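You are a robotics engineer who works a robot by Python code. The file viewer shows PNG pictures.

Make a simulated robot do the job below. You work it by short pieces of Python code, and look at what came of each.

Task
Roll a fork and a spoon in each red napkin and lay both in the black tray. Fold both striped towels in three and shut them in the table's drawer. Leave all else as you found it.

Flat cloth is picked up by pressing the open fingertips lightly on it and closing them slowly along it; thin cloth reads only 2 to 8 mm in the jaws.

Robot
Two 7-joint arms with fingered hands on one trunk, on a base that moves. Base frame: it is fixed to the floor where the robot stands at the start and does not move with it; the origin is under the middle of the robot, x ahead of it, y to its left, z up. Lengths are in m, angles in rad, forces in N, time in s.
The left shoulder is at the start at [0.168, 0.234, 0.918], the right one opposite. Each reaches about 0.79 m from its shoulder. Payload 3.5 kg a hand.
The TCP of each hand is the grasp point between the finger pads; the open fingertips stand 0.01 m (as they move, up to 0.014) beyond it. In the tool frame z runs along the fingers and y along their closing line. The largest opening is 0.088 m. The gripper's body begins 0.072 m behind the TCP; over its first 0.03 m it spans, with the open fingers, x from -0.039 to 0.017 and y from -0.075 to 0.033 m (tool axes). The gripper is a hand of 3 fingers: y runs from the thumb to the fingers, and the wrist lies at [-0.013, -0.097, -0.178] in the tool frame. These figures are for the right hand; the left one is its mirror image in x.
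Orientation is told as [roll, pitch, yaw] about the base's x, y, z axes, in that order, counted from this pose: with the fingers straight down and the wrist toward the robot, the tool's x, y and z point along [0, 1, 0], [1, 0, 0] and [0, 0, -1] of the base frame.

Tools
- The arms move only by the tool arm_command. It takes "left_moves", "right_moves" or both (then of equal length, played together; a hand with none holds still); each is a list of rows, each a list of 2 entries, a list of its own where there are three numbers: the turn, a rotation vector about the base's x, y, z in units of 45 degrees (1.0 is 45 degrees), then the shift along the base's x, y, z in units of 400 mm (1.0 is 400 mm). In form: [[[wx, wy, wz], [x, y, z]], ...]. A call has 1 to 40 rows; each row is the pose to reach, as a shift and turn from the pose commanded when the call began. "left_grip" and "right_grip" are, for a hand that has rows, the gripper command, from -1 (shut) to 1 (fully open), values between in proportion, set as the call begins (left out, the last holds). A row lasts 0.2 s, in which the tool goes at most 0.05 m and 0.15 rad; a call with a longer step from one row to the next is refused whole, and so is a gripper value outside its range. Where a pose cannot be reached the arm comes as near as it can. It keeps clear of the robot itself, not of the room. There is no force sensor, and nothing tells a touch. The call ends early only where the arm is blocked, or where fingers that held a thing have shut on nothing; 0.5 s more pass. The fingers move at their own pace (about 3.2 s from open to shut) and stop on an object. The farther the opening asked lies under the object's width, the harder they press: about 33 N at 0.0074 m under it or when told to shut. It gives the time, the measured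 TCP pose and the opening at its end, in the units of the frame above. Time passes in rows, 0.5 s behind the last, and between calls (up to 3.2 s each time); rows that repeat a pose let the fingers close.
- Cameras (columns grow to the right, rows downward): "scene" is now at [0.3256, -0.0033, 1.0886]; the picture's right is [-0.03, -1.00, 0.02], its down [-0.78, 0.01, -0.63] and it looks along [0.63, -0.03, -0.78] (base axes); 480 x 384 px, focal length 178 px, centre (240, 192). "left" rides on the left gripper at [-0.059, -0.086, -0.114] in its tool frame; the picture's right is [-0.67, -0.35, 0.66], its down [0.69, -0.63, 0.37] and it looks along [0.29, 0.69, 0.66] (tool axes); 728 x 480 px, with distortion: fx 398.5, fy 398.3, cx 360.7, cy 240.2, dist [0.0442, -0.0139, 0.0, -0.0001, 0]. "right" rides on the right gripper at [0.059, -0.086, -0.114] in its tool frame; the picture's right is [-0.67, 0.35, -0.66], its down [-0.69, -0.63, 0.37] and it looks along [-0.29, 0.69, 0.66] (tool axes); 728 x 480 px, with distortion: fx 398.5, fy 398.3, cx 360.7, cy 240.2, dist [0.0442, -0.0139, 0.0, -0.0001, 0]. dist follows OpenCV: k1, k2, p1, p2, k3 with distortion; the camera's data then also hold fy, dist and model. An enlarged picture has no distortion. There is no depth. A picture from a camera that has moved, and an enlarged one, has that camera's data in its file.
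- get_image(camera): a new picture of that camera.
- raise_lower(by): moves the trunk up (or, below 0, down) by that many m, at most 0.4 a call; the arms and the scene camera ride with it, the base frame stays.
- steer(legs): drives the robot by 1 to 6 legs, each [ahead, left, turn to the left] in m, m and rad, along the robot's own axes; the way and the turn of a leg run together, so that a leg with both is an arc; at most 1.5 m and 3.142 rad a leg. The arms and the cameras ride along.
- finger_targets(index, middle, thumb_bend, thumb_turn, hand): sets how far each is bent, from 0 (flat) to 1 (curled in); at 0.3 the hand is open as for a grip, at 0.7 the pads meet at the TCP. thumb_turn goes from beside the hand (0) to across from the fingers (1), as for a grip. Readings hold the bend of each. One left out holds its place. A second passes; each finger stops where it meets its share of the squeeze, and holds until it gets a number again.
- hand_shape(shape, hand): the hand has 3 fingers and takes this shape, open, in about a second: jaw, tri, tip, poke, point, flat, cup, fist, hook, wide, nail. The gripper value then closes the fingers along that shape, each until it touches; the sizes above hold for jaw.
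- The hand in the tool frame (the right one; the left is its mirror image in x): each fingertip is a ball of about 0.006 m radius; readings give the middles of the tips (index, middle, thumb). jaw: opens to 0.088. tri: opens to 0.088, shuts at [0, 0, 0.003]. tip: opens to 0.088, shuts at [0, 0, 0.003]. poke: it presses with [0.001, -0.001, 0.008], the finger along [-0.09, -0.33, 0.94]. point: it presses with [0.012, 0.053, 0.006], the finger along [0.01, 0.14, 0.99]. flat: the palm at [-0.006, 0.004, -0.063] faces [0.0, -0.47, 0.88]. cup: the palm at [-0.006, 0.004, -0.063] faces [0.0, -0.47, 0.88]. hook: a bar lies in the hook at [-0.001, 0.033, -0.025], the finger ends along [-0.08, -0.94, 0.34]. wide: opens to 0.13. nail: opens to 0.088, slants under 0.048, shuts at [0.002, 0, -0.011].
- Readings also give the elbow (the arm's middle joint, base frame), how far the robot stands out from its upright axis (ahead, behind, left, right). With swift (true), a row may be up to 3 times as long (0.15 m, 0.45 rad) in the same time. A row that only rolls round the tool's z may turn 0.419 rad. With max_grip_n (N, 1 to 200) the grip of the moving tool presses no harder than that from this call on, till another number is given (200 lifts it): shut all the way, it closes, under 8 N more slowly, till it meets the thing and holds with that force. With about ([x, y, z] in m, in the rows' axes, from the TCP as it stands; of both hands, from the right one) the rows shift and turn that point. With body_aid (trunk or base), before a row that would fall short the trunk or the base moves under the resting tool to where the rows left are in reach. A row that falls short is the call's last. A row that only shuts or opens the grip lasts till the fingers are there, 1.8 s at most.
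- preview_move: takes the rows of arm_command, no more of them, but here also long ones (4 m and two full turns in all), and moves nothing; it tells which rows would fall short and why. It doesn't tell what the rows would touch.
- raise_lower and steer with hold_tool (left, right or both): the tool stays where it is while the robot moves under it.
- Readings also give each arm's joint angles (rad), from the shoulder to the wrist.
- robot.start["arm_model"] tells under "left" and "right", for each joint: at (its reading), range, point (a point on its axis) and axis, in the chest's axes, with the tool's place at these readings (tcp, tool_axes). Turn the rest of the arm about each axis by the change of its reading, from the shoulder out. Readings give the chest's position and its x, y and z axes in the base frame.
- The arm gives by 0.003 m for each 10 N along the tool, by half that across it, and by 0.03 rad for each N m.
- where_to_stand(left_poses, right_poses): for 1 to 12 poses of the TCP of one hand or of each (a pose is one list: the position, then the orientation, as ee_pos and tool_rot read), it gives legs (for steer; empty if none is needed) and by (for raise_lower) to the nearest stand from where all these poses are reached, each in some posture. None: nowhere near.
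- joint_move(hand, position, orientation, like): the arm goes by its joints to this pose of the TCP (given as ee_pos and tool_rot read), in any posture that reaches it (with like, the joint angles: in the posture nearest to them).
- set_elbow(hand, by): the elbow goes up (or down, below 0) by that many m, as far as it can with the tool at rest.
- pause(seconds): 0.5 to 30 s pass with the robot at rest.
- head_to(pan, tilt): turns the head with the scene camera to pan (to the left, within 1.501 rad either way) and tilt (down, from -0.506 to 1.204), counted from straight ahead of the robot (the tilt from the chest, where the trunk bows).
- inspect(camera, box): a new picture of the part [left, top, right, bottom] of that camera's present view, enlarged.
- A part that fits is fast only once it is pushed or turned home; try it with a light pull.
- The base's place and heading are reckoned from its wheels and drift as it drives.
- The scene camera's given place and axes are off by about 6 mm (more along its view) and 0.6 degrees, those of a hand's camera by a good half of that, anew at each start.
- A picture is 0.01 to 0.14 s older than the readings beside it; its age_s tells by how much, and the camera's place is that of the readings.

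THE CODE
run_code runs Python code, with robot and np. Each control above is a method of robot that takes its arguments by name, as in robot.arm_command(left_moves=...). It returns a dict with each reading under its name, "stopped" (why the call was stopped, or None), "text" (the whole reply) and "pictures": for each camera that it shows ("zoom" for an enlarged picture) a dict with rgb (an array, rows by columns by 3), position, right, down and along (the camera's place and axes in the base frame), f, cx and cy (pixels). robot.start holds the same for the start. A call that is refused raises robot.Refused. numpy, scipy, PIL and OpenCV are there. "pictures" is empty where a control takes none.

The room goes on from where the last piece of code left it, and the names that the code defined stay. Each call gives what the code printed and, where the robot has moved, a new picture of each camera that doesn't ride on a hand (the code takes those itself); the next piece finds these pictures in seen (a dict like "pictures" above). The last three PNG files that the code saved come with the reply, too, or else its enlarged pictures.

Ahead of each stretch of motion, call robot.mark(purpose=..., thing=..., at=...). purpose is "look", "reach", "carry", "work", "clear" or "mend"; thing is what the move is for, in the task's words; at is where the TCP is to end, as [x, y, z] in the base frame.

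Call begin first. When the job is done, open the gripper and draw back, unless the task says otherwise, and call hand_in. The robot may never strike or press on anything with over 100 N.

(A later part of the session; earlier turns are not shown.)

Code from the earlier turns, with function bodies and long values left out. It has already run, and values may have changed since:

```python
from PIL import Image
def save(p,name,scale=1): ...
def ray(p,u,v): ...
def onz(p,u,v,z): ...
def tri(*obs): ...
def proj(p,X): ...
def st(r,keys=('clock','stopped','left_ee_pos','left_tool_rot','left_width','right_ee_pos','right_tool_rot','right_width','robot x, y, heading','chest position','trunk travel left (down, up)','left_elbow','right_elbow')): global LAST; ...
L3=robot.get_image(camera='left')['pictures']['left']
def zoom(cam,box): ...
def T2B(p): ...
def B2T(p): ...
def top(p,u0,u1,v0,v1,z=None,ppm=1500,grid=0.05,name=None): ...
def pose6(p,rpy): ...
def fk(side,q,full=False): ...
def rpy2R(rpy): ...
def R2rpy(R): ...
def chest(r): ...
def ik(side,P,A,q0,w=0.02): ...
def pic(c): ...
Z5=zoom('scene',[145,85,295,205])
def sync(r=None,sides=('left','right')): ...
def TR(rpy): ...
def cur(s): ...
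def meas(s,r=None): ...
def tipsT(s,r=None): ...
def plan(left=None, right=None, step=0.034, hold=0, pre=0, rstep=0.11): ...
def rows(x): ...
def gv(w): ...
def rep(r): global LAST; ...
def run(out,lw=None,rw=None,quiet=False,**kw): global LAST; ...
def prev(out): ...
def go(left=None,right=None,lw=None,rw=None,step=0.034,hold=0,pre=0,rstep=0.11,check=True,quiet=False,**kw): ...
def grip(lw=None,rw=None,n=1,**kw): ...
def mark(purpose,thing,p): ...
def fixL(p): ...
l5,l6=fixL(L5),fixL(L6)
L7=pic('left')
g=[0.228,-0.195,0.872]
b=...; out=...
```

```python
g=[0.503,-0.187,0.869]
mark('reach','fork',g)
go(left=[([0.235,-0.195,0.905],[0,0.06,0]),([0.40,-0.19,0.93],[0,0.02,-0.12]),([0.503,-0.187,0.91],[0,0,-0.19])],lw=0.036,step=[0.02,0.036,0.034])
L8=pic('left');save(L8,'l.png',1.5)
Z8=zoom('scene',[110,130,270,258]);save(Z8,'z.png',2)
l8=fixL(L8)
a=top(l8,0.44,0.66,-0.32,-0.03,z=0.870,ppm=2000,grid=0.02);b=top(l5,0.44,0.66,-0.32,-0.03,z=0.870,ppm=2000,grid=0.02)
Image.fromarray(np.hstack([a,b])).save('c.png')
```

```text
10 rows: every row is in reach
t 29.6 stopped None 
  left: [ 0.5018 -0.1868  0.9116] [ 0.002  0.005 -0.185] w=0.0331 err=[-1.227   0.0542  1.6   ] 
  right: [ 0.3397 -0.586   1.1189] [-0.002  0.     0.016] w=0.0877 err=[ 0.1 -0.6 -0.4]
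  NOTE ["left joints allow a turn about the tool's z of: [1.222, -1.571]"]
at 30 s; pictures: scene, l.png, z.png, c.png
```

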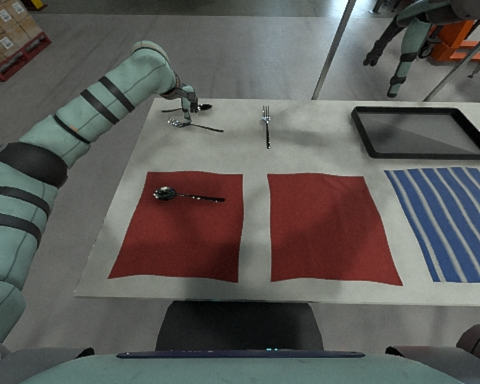

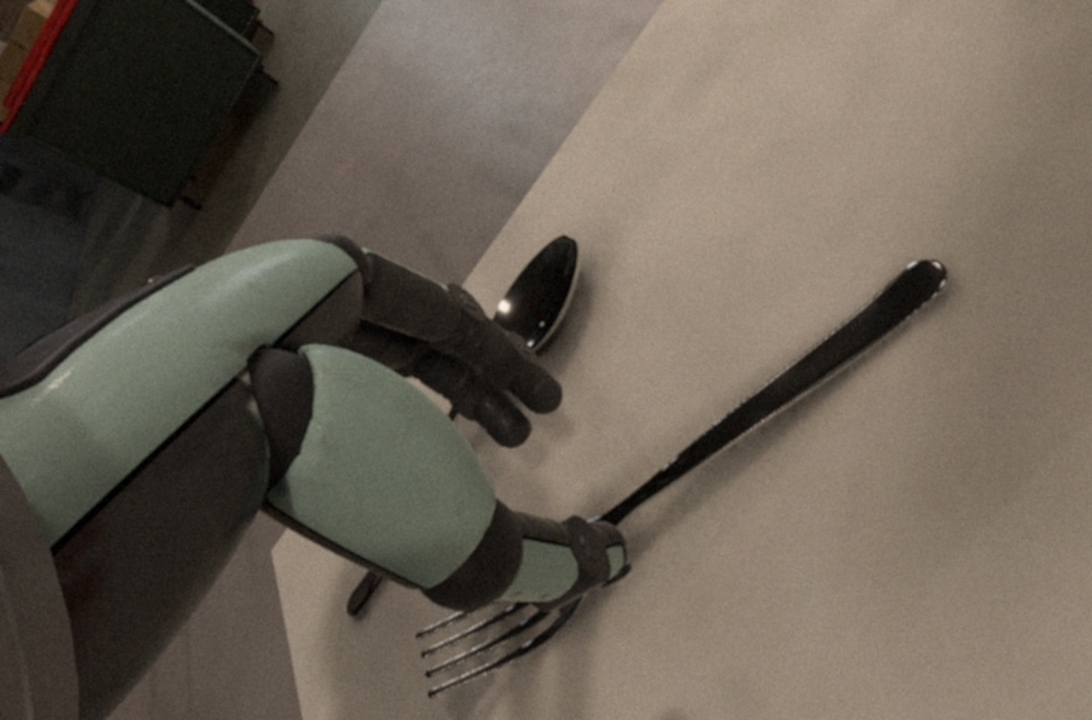

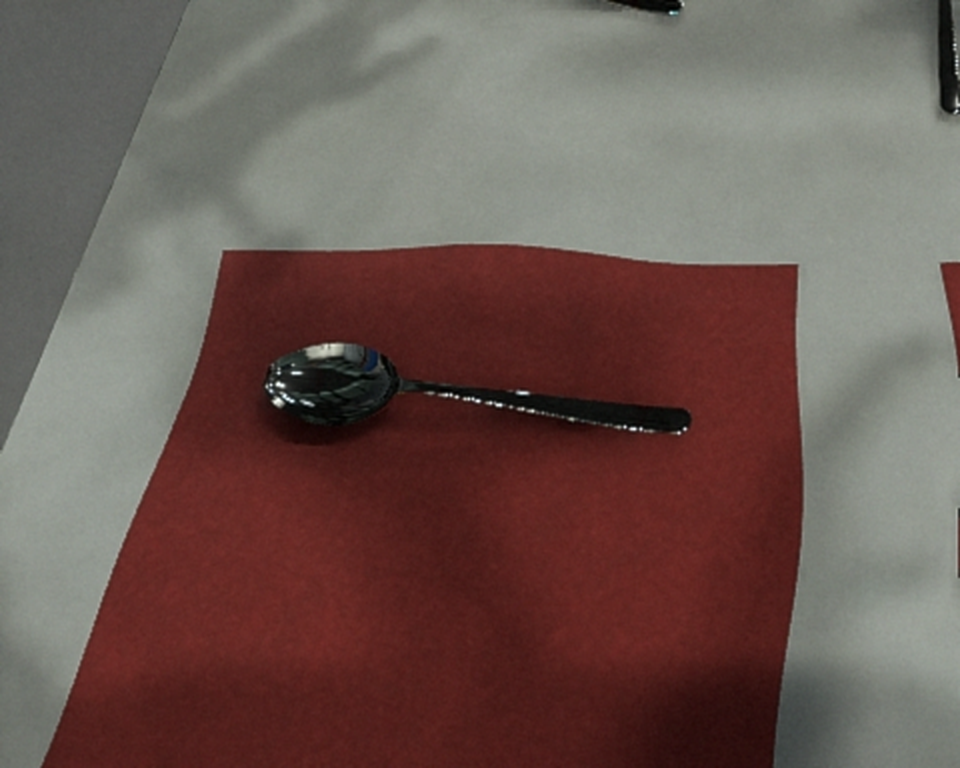

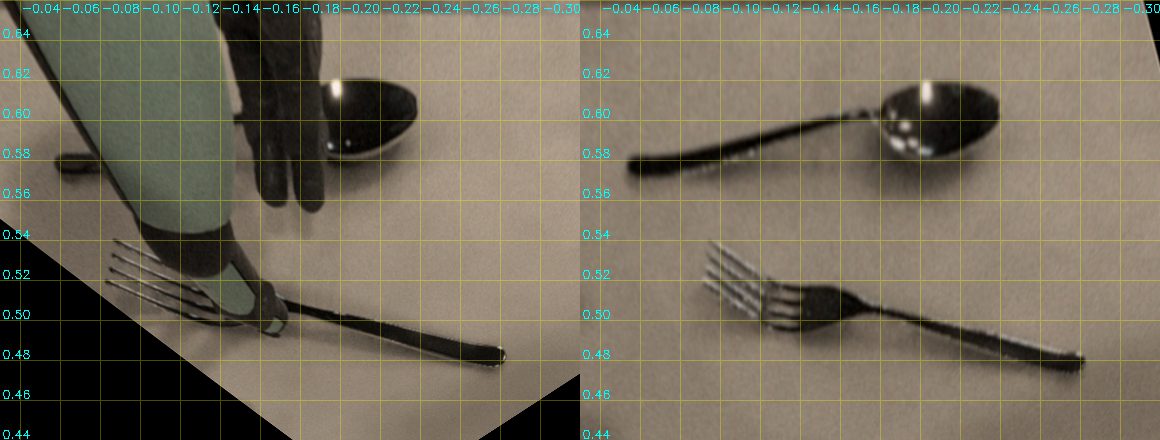

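```python
for n,uv,z in(('tip',(266,385),0.873),('neck',(400,385),0.876),('end',(691,421),0.863)): print(n,B2T(onz(Z8,uv[0]/2,uv[1]/2,z)))
g=[0.502,-0.186,0.870]
mark('reach','fork',g)
go(left=[(g,[0,0,-0.19])],step=0.02,quiet=True)
grip(lw=0,max_grip_n=20)
print(LAST['left_fingertips'],LAST['left_bend'])
mark('carry','fork',[0.228,-0.205,0.886])
go(left=[([0.495,-0.187,0.905],[0,0,-0.18]),([0.36,-0.197,0.925],[0,0.04,-0.08]),([0.230,-0.205,0.912],[0,0.08,0.0])],step=[0.018,0.03,0.03])
L9=pic('left');save(L9,'l.png',1.2)
Z9=zoom('scene',[110,130,270,258]);save(Z9,'z.png',2)
```

```text
tip [ 0.231  -0.1184  0.873 ]
neck [ 0.2301 -0.1784  0.876 ]
end [ 0.2208 -0.3047  0.863 ]
3 rows: every row is in reach
t 32.6 stopped None 
  left: [ 0.5018 -0.1856  0.8714] [ 0.002  0.002 -0.185] w=0.0 err=[-0.2188  0.3756  1.4   ] 
  right: [ 0.3399 -0.586   1.1188] [-0.002  0.     0.016] w=0.0877 err=[ 0.3 -0.5 -0.5]
  NOTE ["left joints allow a turn about the tool's z of: [1.222, -1.571]"]
[[-0.0038, 0.0067, 0.0036], [0.0102, 0.0019, 0.0023], [0.0013, -0.0005, 0.0003]] [0.7, 0.71, 0.73, 1.0]
11 rows: every row is in reach
t 35.3 stopped None 
  left: [ 0.2291 -0.2042  0.9138] [0.    0.078 0.002] w=0.0 err=[-0.9957  0.6612  1.8   ] 
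  right: [ 0.3399 -0.586   1.1187] [-0.002  0.     0.016] w=0.0877 err=[ 0.3 -0.5 -0.6]
  NOTE ["left joints allow a turn about the tool's z of: [2.618, -0.524]"]
at 35 s; pictures: scene, l.png, z.png
```

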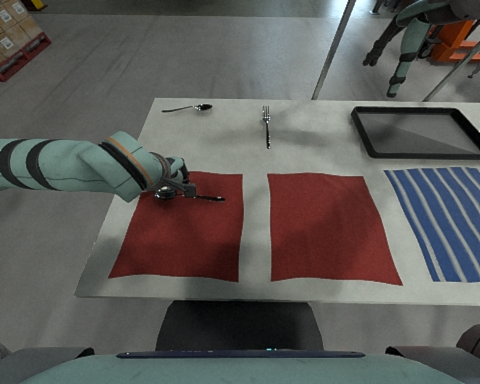

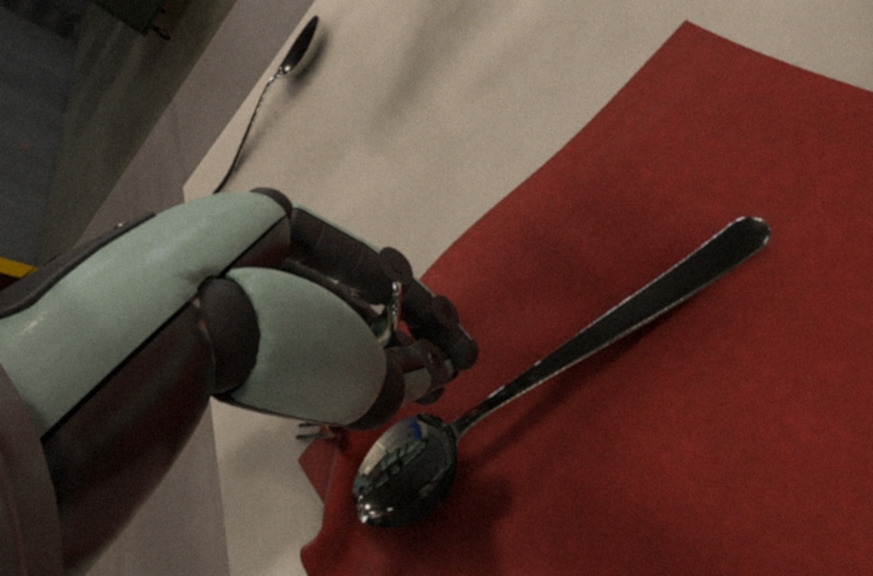

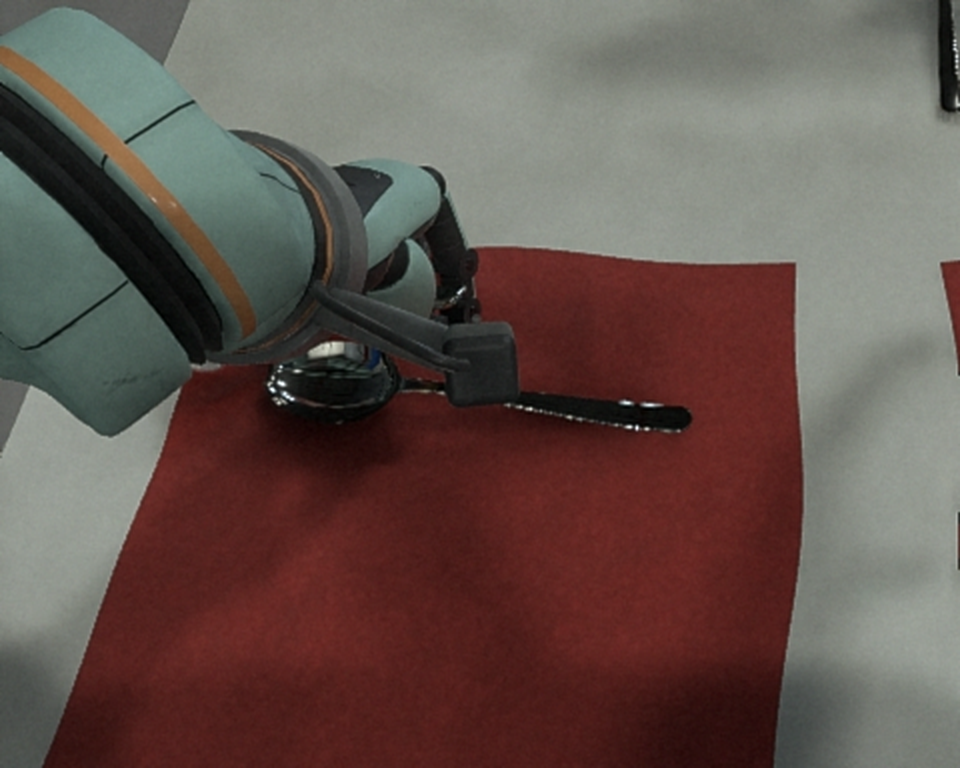

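```python
ZA=zoom('left',[200,170,480,480]);save(ZA,'a.png',1.5)
ZB=zoom('scene',[125,150,205,214]);save(ZB,'b.png',2)
print(LAST['left_fingertips'],LAST['left_bend'])
l9=fixL(L9)
for z in(0.86,0.87,0.88):print(B2T(onz(l9,299/1.2,432/1.2,z)),B2T(onz(l9,298/1.2,461/1.2,z)))
```

```text
[[-0.0078, 0.0033, 0.0016], [0.0091, 0.0014, 0.0019], [0.0005, 0.0036, -0.0011]] [0.71, 0.71, 0.74, 1.0]
[ 0.3022 -0.079   0.86  ] [ 0.2878 -0.0729  0.86  ]
[ 0.2935 -0.0895  0.87  ] [ 0.28   -0.0837  0.87  ]
[ 0.2849 -0.1001  0.88  ] [ 0.2722 -0.0946  0.88  ]
at 35 s; pictures: a.png, b.png
```

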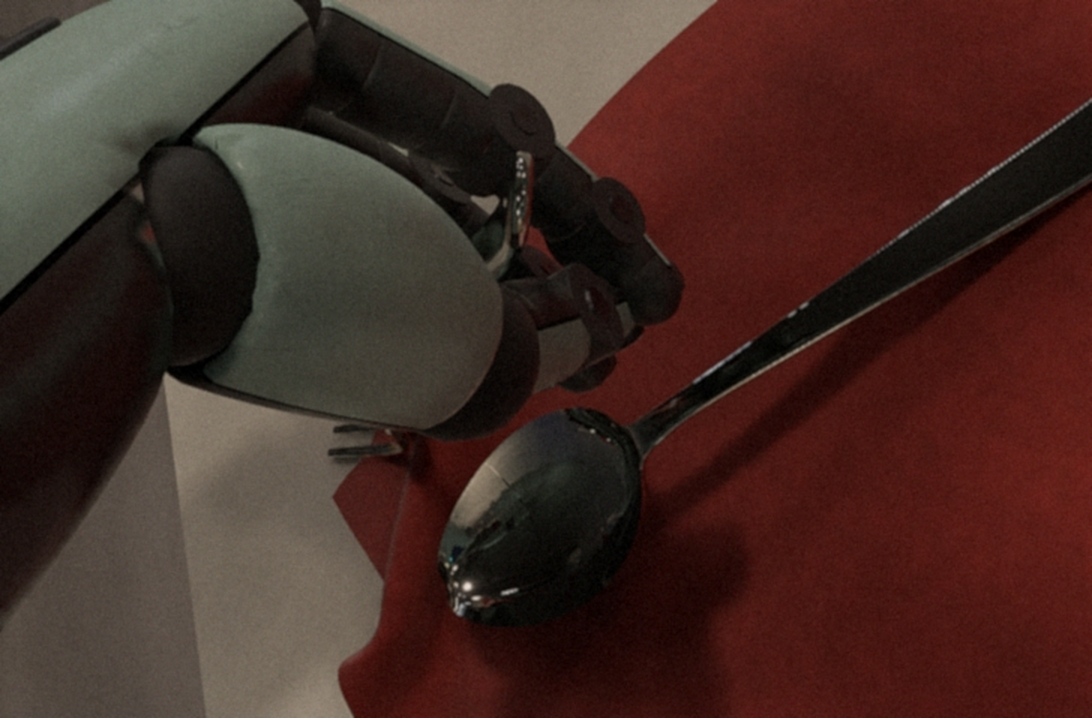

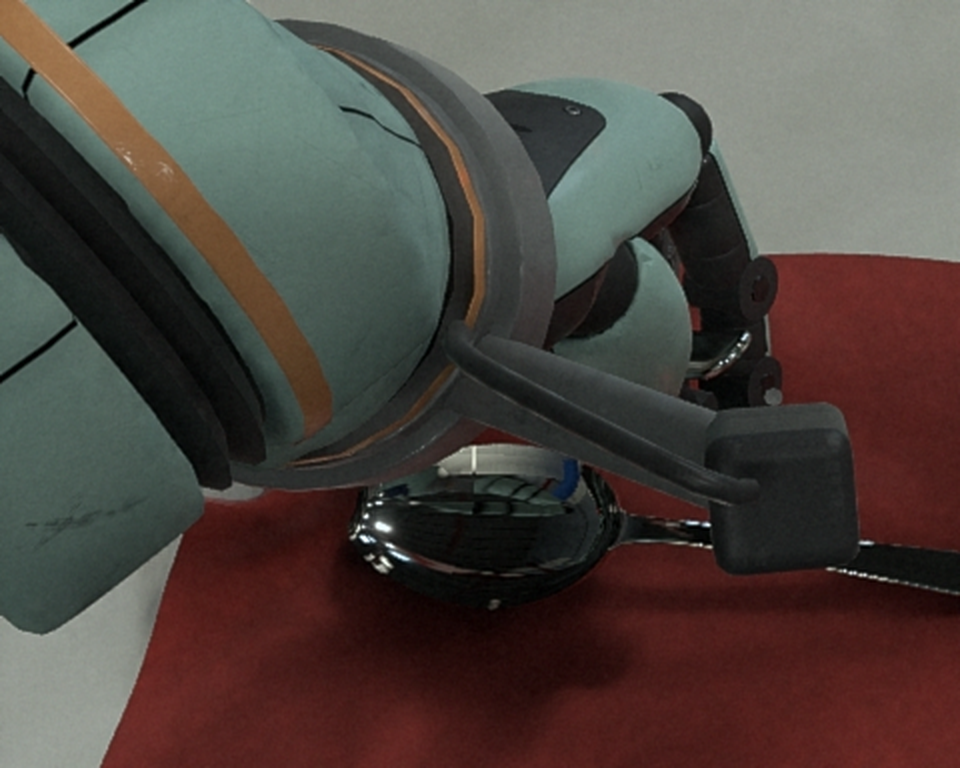

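```python
g=[0.283,-0.238,0.871]
mark('mend','fork',g)
go(left=[([0.265,-0.22,0.90],[0,0.04,0]),(g,[0,0,0])],step=0.016)
grip(lw=0.034)
save(pic('left'),'l0.png',1.2)
go(left=[([0.283,-0.232,0.90],[0,0,0]),([0.283,-0.19,0.912],[0,0,0])],step=0.022)
L10=pic('left');save(L10,'l.png',1.5)
Z10=zoom('scene',[110,130,270,258]);save(Z10,'z.png',2)
```

```text
5 rows: every row is in reach
t 36.9 stopped None 
  left: [ 0.2821 -0.2378  0.8721] [0.    0.    0.004] w=0.0 err=[-0.9322  0.0616  1.1   ] 
  right: [ 0.3399 -0.5861  1.1188] [-0.002  0.     0.016] w=0.0877 err=[ 0.3 -0.6 -0.5]
  NOTE ["left joints allow a turn about the tool's z of: [2.967, -0.524]"]
t 38.5 stopped None 
  left: [ 0.282  -0.2379  0.8725] [-0.002  0.     0.004] w=0.0335 err=[-1.0322 -0.0384  1.5   ] 
  right: [ 0.3398 -0.5861  1.1187] [-0.002  0.     0.016] w=0.0877 err=[ 0.2 -0.6 -0.6]
  NOTE ["left joints allow a turn about the tool's z of: [2.967, -0.524]"]
4 rows: every row is in reach
t 39.7 stopped None 
  left: [ 0.2821 -0.1898  0.9138] [-0.004  0.     0.004] w=0.0339 err=[-0.9244  0.0787  1.8   ] 
  right: [ 0.34   -0.5857  1.119 ] [-0.002  0.     0.016] w=0.0877 err=[ 0.4 -0.2 -0.3]
  NOTE ["left joints allow a turn about the tool's z of: [2.618, -0.524]"]
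at 40 s; pictures: scene, l0.png, l.png, z.png
```

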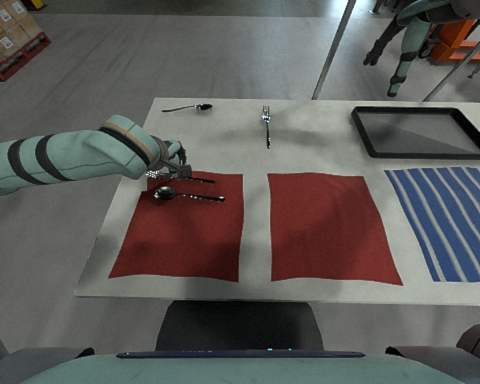

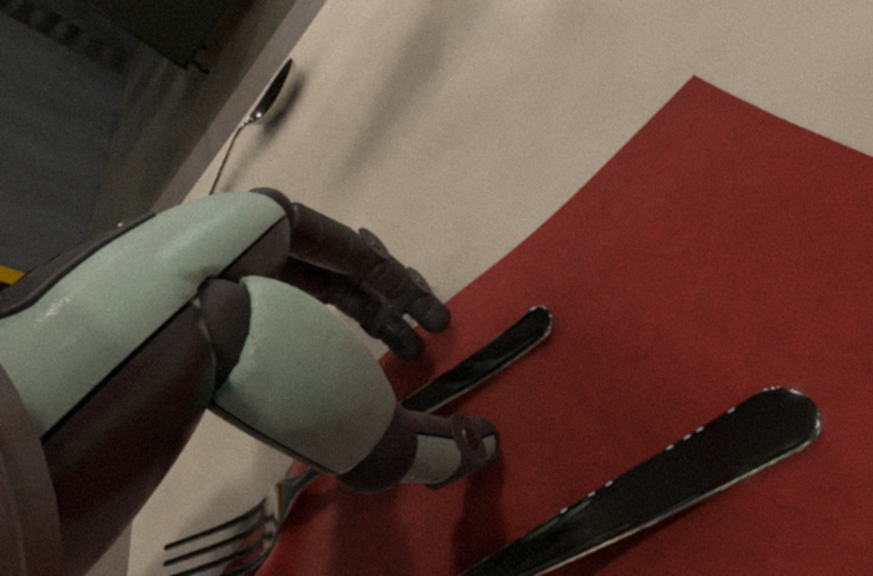

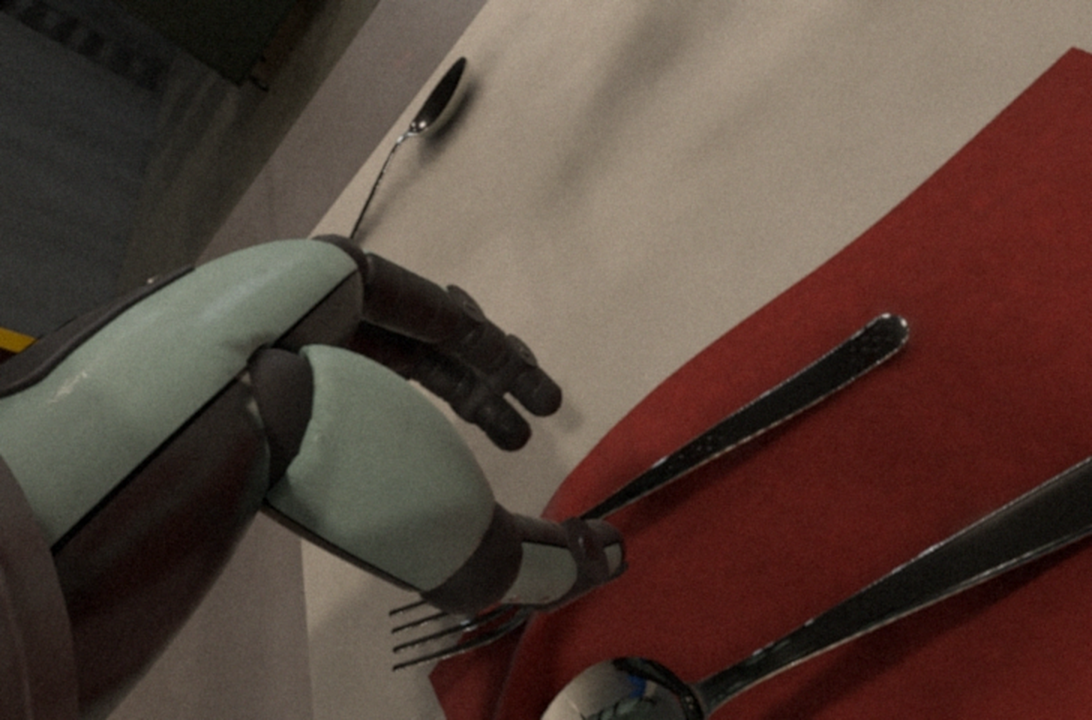

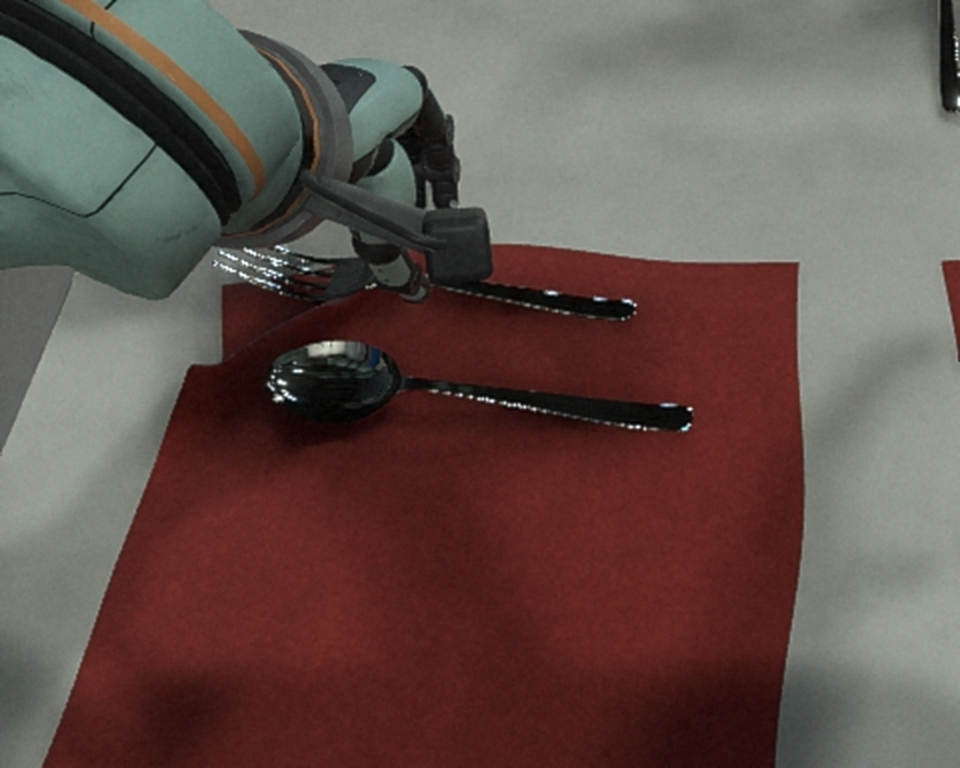

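```python
l10=fixL(L10)
x,e=tri((Z10,637/2,309/2),(l10,905/1.5,322/1.5));print('end',B2T(x),e)
x,e=tri((Z10,213/2,263/2),(l10,393/1.5,668/1.5));print('near tine',B2T(x),e)
x,e=tri((Z10,691/2,420/2),(l9,768/1.2,226/1.2));print('spoon end',B2T(x),e)
x,e=tri((Z10,402/2,383/2),(l9,456/1.2,429/1.2),(l10,703/1.5,695/1.5));print('spoon neck',B2T(x),e)
x,e=tri((Z10,798/2,263/2),(l9,686/1.2,21/1.2),(l10,1073/1.5,47/1.5));print('napkin corner',B2T(x),e)
x,e=tri((l9,686/1.2,21/1.2),(l10,1073/1.5,47/1.5),(fixL(L3),692,125));print('napkin corner',B2T(x),e)
# height profile of this fork from earlier views on the table
for nm,o in {'neck':[(l5,495,170),(l6,518/1.5,265/1.5),(Z5,290/2,250/2)],'end':[(l5,623,87),(l6,738/1.5,87/1.5),(l8,944/1.5,268/1.5),(Z5,504/2,294/2)],'tine':[(l5,421,223),(l8,429/1.5,695/1.5),(Z5,141/2,231/2)]}.items():
    x,e=tri(*o);print(nm,B2T(x),e)
for z in(0.872,0.876,0.88):print(B2T(onz(l10,600/1.5,512/1.5,z)),B2T(onz(Z10,378/2,275/2,z)))
```

```text
end [ 0.2815 -0.275   0.8582] [0.0002, 0.0002]
near tine [ 0.2894 -0.0831  0.883 ] [0.0012, 0.0012]
spoon end [ 0.2218 -0.3041  0.8607] [0.0, 0.0]
spoon neck [ 0.2324 -0.1772  0.8736] [0.0009, 0.0007, 0.0002]
napkin corner [ 0.309  -0.3508  0.8605] [0.0012, 0.0008, 0.0008]
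napkin corner [ 0.3086 -0.3504  0.8619] [0.0008, 0.0003, 0.0007]
neck [ 0.4978 -0.176   0.8776] [0.0009, 0.0036, 0.0028]
end [ 0.4826 -0.2848  0.8637] [0.0003, 0.0007, 0.0005, 0.0002]
tine [ 0.5106 -0.0935  0.8802] [0.001, 0.0011, 0.0015]
[ 0.2898 -0.1745  0.872 ] [ 0.2899 -0.1552  0.872 ]
[ 0.2873 -0.1764  0.876 ] [ 0.2871 -0.1571  0.876 ]
[ 0.2849 -0.1782  0.88  ] [ 0.2844 -0.1589  0.88  ]
at 40 s; pictures: none, as the robot has not moved
```

```python
g=[0.288,-0.171,0.877]
mark('mend','fork',g)
go(left=[(g,[0,0,-0.04])],step=0.018,quiet=True)
grip(lw=0,max_grip_n=8)
print(LAST['left_fingertips'],LAST['left_bend'])
save(zoom('left',[250,170,560,400]),'l0.png',1.2)
mark('carry','fork',[0.228,-0.205,0.886])
go(left=[([0.286,-0.172,0.902],[0,0,-0.04])],step=0.012)
print(LAST['left_fingertips'],LAST['left_bend'])
L11=pic('left');save(L11,'l.png',1.2)
Z11=zoom('scene',[110,130,270,258]);save(Z11,'z.png',2)
```

```text
3 rows: every row is in reach
t 42.8 stopped None 
  left: [ 0.2867 -0.1707  0.8791] [-0.002 -0.005 -0.036] w=0.0 err=[-1.3112  0.1305  2.1   ] 
  right: [ 0.3396 -0.5857  1.1189] [-0.002  0.     0.016] w=0.0877 err=[ 0.  -0.3 -0.4]
  NOTE ["left joints allow a turn about the tool's z of: [2.793, -0.698]"]
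[[-0.0048, 0.0037, 0.003], [0.0096, 0.0044, 0.0029], [-0.0002, -0.0037, 0.0022]] [0.71, 0.71, 0.71, 1.0]
3 rows: every row is in reach
t 43.9 stopped None 
  left: [ 0.2852 -0.1718  0.9036] [-0.002 -0.005 -0.036] w=0.0 err=[-0.8391  0.1533  1.6   ] 
  right: [ 0.3398 -0.5858  1.1188] [-0.002  0.     0.016] w=0.0877 err=[ 0.2 -0.3 -0.5]
  NOTE ["left joints allow a turn about the tool's z of: [2.618, -0.698]"]
[[-0.0044, 0.0055, 0.0034], [0.0095, 0.0018, 0.0033], [0.0001, -0.003, 0.001]] [0.7, 0.71, 0.72, 1.0]
at 44 s; pictures: scene, l0.png, l.png, z.png
```

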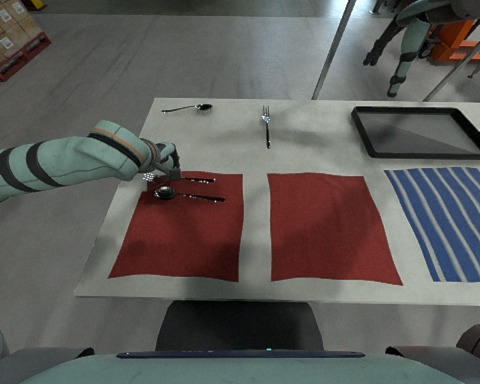

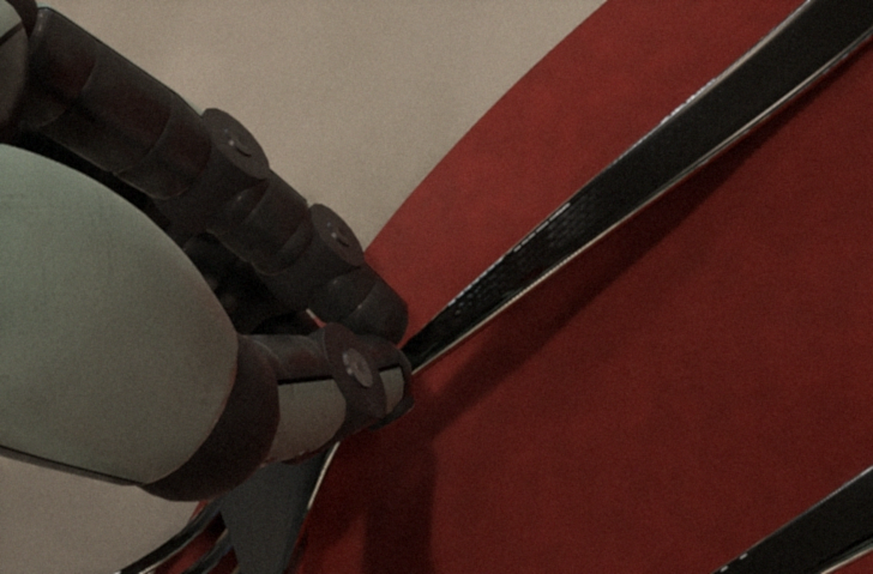

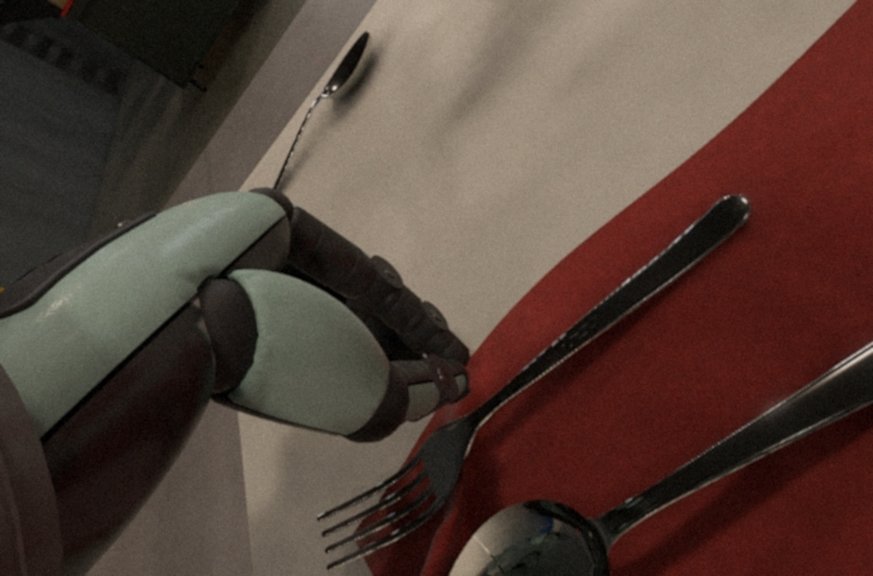

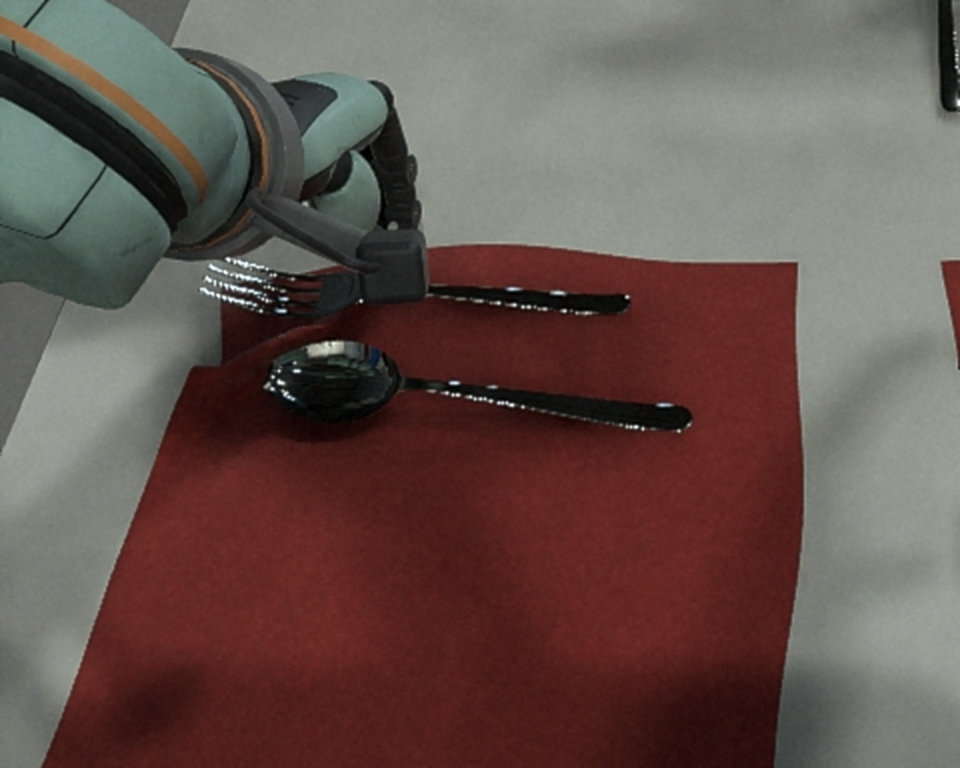

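```python
def camT(p): return B2T(p['position'])
def profile(pa,pb,u0,u1,vs,z0=0.87,thr=0.6):
    res=[]
    for v in vs:
        # iterate on z
        z=z0
        for it in range(4):
            us=[];ws=[]
            for p in(pa,pb):
                im=top(p,u0,u1,v-0.002,v+0.002,z=z,ppm=4000,grid=0).astype(float).mean((1,2))
                bg=np.percentile(im,75);m=im<bg*thr
                idx=np.nonzero(m)[0]
                if len(idx)==0: us.append(np.nan);ws.append(0);continue
                us.append(u1-(idx.min()+idx.max()+1)/2/4000);ws.append((idx.max()-idx.min())/4)
            ca,cb=camT(pa),camT(pb)
            ka=(us[0]-ca[0])/(ca[2]-z);kb=(us[1]-cb[0])/(cb[2]-z)
            dz=(us[0]-us[1])/(ka-kb)
            if not np.isfinite(dz):break
            z+=dz
        res.append((v,us[0],z,*ws))
    return np.array(res)
print(profile(l6,l8,0.465,0.525,np.arange(-0.18,-0.285,-0.01)))
print(profile(l5,l8,0.465,0.525,np.arange(-0.18,-0.285,-0.01)))
l11=fixL(L11)
a=top(l11,0.2,0.34,-0.32,-0.05,z=0.868,ppm=3000,grid=0.02,name='a.png')
```

```text
[[-0.18    0.5049  0.871   5.      5.5   ]
 [-0.19    0.5026  0.8705  5.5     5.5   ]
 [-0.2     0.5001  0.8697  6.5     5.5   ]
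 [-0.21    0.5004  0.8656 12.      7.5   ]
 [-0.22    0.4959  0.8637 18.     13.25  ]
 [-0.23    0.4941  0.8629 18.     14.    ]
 [-0.24    0.4919  0.8618 16.5    13.5   ]
 [-0.25    0.491   0.8594 13.25   13.    ]
 [-0.26    0.4891  0.8595 12.5    12.75  ]
 [-0.27    0.4869  0.8605 13.     12.25  ]
 [-0.28    0.4855  0.8597 14.75   13.25  ]]
[[-0.18    0.5082  0.8667  4.25    5.25  ]
 [-0.19    0.5042  0.8675  4.25    5.25  ]
 [-0.2     0.5024  0.8664  5.5     5.75  ]
 [-0.21    0.5199  0.8759  6.     12.5   ]
 [-0.22    0.5009  0.8604 13.     13.75  ]
 [-0.23    0.497   0.8572 15.75   14.25  ]
 [-0.24    0.4933  0.8585 15.25   13.5   ]
 [-0.25    0.4934  0.8568 13.5    13.5   ]
 [-0.26    0.49    0.8577 11.75   12.75  ]
 [-0.27    0.4886  0.8564 11.     12.5   ]
 [-0.28    0.488   0.8546 13.75   14.25  ]]
at 44 s; pictures: a.png
```

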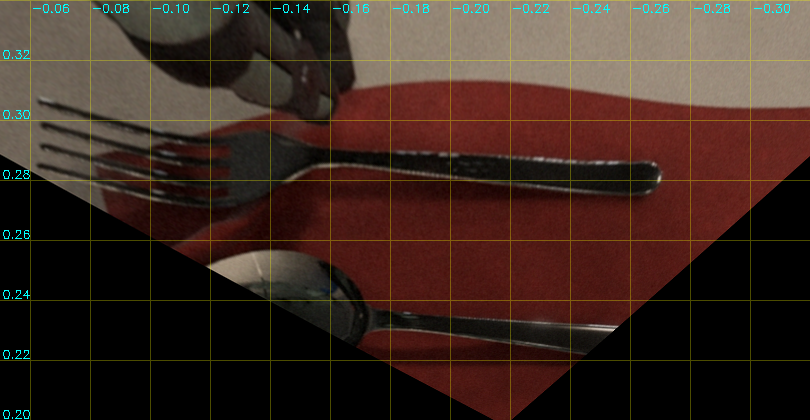

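```python
PICS=[]
def pic(c):
    p=robot.get_image(camera=c)['pictures'][c];PICS.append((c,LAST['clock'],p));return p
def zoom(cam,box):
    p=robot.inspect(camera=cam,box=box)['pictures']['zoom'];PICS.append((cam+'z',LAST['clock'],p));return p
g=[0.2855,-0.208,0.868]
mark('mend','fork',g)
go(left=[([0.2858,-0.198,0.895],[0,0,-0.05]),(g,[0,0,-0.055])],lw=0.026,step=0.012,pre=1)
grip(lw=0,max_grip_n=12)
print(LAST['left_fingertips'],LAST['left_bend'])
save(zoom('left',[250,170,560,400]),'l0.png',1.2)
mark('carry','fork',[0.228,-0.245,0.886])
go(left=[([0.285,-0.209,0.89],[0,0,-0.055])],step=0.009)
print(LAST['left_fingertips'],LAST['left_bend'])
L12=pic('left');save(L12,'l.png',1.2)
Z12=zoom('scene',[110,130,270,258]);save(Z12,'z.png',2)
```

```text
6 rows: every row is in reach
t 46.2 stopped None 
  left: [ 0.285  -0.2079  0.8702] [ 0.    -0.003 -0.052] w=0.0261 err=[-0.4733  0.0729  2.2   ] 
  right: [ 0.3395 -0.5859  1.119 ] [-0.002  0.     0.016] w=0.0877 err=[-0.1 -0.5 -0.3]
  NOTE ["left joints allow a turn about the tool's z of: [2.967, -0.524]"]
t 48.5 stopped None 
  left: [ 0.2848 -0.2079  0.8702] [-0.002  0.    -0.052] w=0.0 err=[-0.6733 -0.0271  2.2   ] 
  right: [ 0.3396 -0.5858  1.1189] [-0.002  0.     0.016] w=0.0877 err=[ 0.  -0.4 -0.4]
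  NOTE ["left joints allow a turn about the tool's z of: [2.967, -0.524]"]
[[-0.0036, -0.0029, 0.0017], [0.0089, -0.004, 0.0023], [-0.0002, -0.0118, 0.0014]] [0.72, 0.73, 0.65, 1.0]
3 rows: every row is in reach
t 49.9 stopped None 
  left: [ 0.284  -0.2087  0.8914] [-0.    -0.002 -0.054] w=0.0 err=[-0.9914  0.2237  1.4   ] 
  right: [ 0.3399 -0.586   1.1188] [-0.002  0.     0.016] w=0.0877 err=[ 0.3 -0.5 -0.5]
  NOTE ["left joints allow a turn about the tool's z of: [2.793, -0.524]"]
[[-0.0063, -0.0014, 0.001], [0.0089, -0.004, 0.0023], [0.0009, -0.0054, 0.001]] [0.72, 0.73, 0.69, 1.0]
at 50 s; pictures: scene, l0.png, l.png, z.png
```

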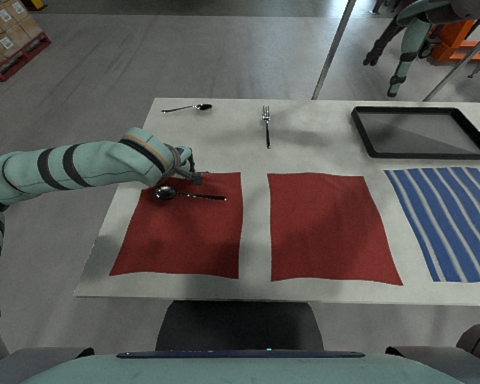

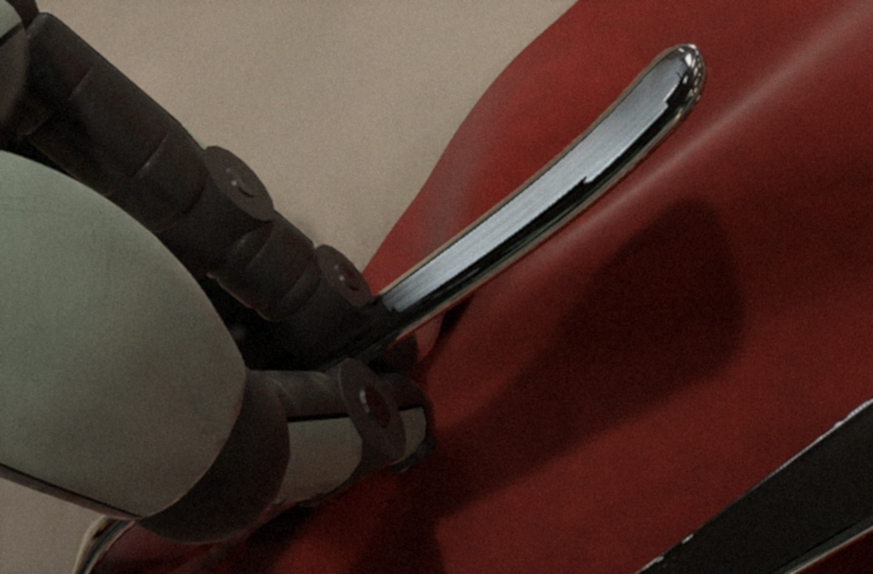

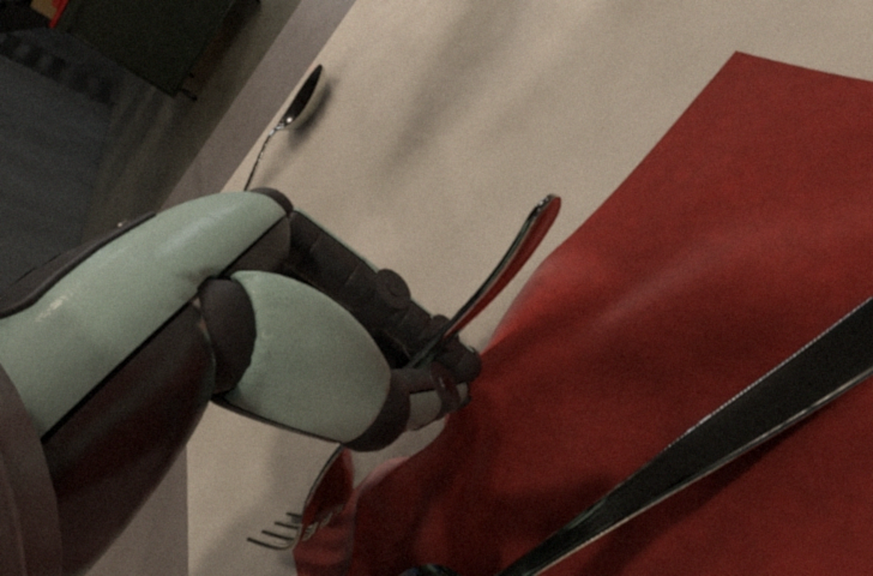

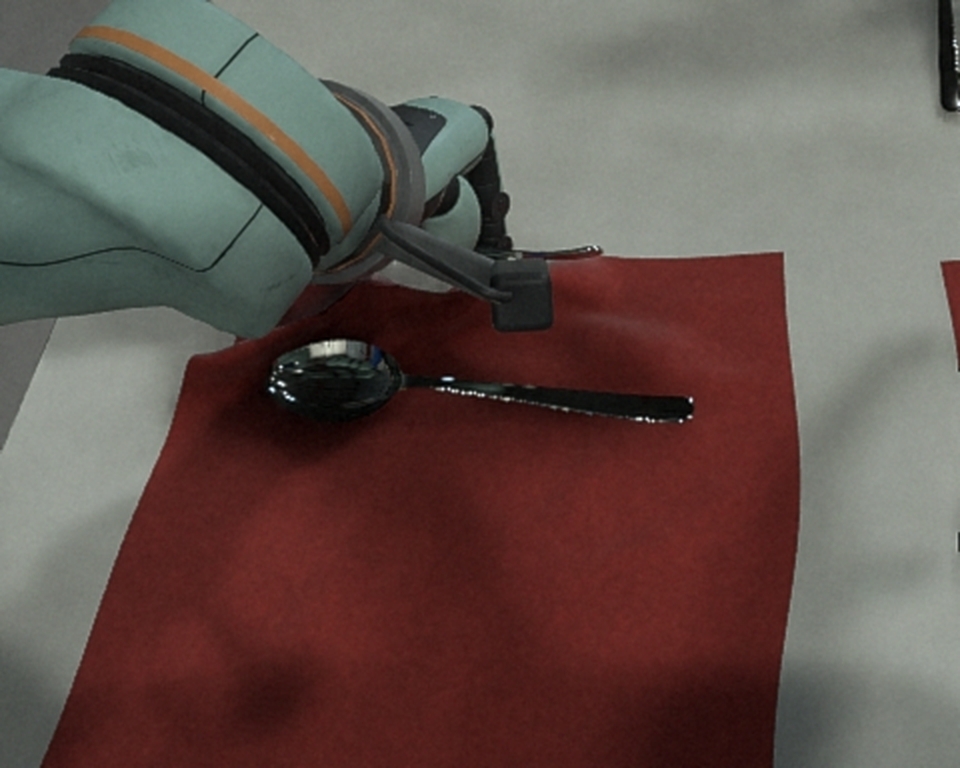

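```python
g=[0.289,-0.208,0.868]
mark('mend','fork',g)
go(left=[(g,[0,0,-0.055])],step=0.009,quiet=True)
grip(lw=0.036)
go(left=[([0.289,-0.203,0.895],[0,0,-0.05]),([0.289,-0.165,0.915],[0,0,-0.04])],step=0.02)
L13=pic('left');save(L13,'l.png',1.5)
Z13=zoom('scene',[110,130,270,258]);save(Z13,'z.png',2)
```

```text
3 rows: every row is in reach
t 52.7 stopped None 
  left: [ 0.2879 -0.2081  0.8699] [-0.    -0.002 -0.054] w=0.0328 err=[-1.0502 -0.2287  1.9   ] 
  right: [ 0.3398 -0.586   1.1188] [-0.002  0.     0.016] w=0.0877 err=[ 0.2 -0.5 -0.5]
  NOTE ["left joints allow a turn about the tool's z of: [2.967, -0.524]"]
4 rows: every row is in reach
t 54.1 stopped None 
  left: [ 0.2879 -0.1644  0.9169] [-0.002 -0.002 -0.045] w=0.0355 err=[-1.1161  0.4553  1.9   ] 
  right: [ 0.3396 -0.5854  1.119 ] [-0.002  0.     0.016] w=0.0877 err=[-0.1  0.  -0.3]
  NOTE ["left joints allow a turn about the tool's z of: [2.443, -0.698]"]
at 54 s; pictures: scene, l.png, z.png
```

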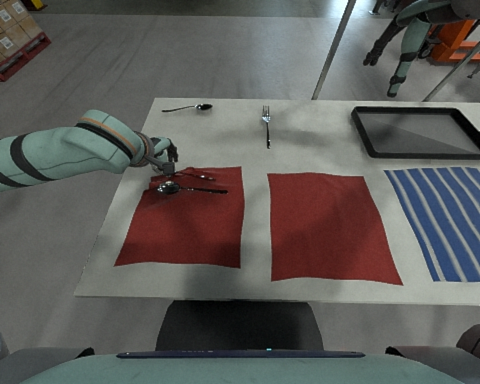

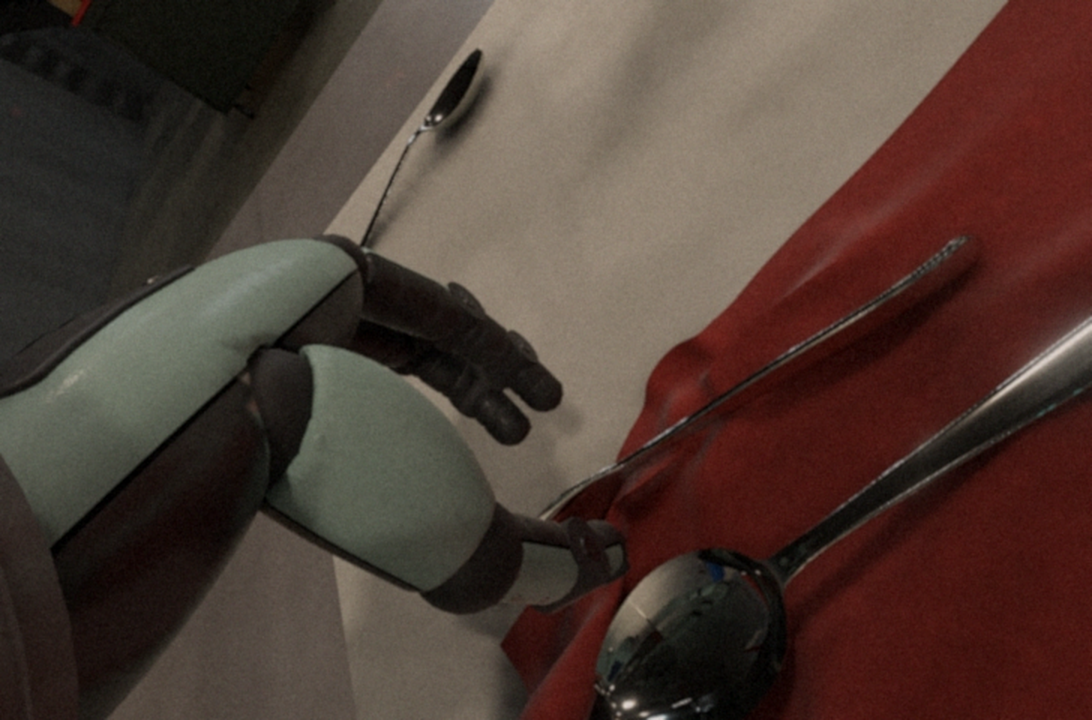

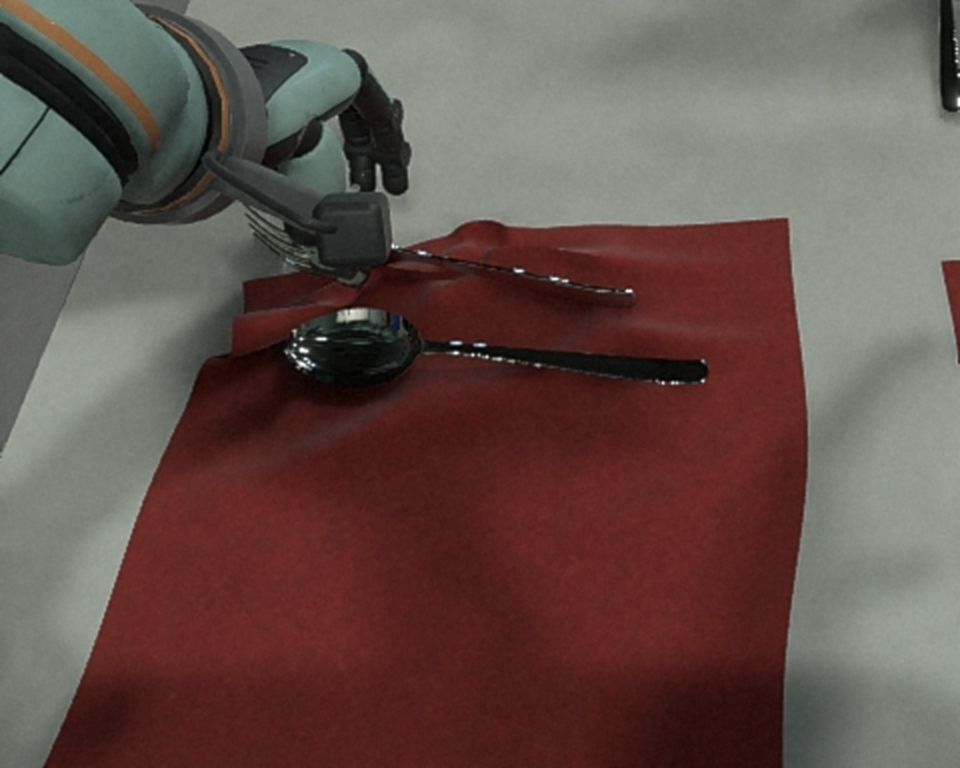

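```python
l13=fixL(L13)
for nm,a,b in [('end',(633,295),(965,241)),('neck',(395,248),(615,467)),('spoon neck',(424,348),(783,570)),('spoon tip',(284,350),(597,690)),('corner',(244,282),(501,645)),('bump',(485,221),(690,340))]:
    x,e=tri((Z13,a[0]/2,a[1]/2),(l13,b[0]/1.5,b[1]/1.5));print(nm,B2T(x),e)
save(zoom('left',[300,270,540,470]),'a.png',1.5)
save(zoom('scene',[140,155,200,203]),'b.png',2)
```

```text
end [ 0.2866 -0.2733  0.8636] [0.0007, 0.0007]
neck [ 0.3007 -0.1633  0.8794] [0.0006, 0.0006]
spoon neck [ 0.2507 -0.1831  0.8715] [0.0001, 0.0001]
spoon tip [ 0.2686 -0.1015  0.8399] [0.0017, 0.0017]
corner [ 0.2911 -0.088   0.8647] [0.001, 0.001]
bump [ 0.3041 -0.2081  0.8946] [0.0003, 0.0003]
at 54 s; pictures: a.png, b.png
```

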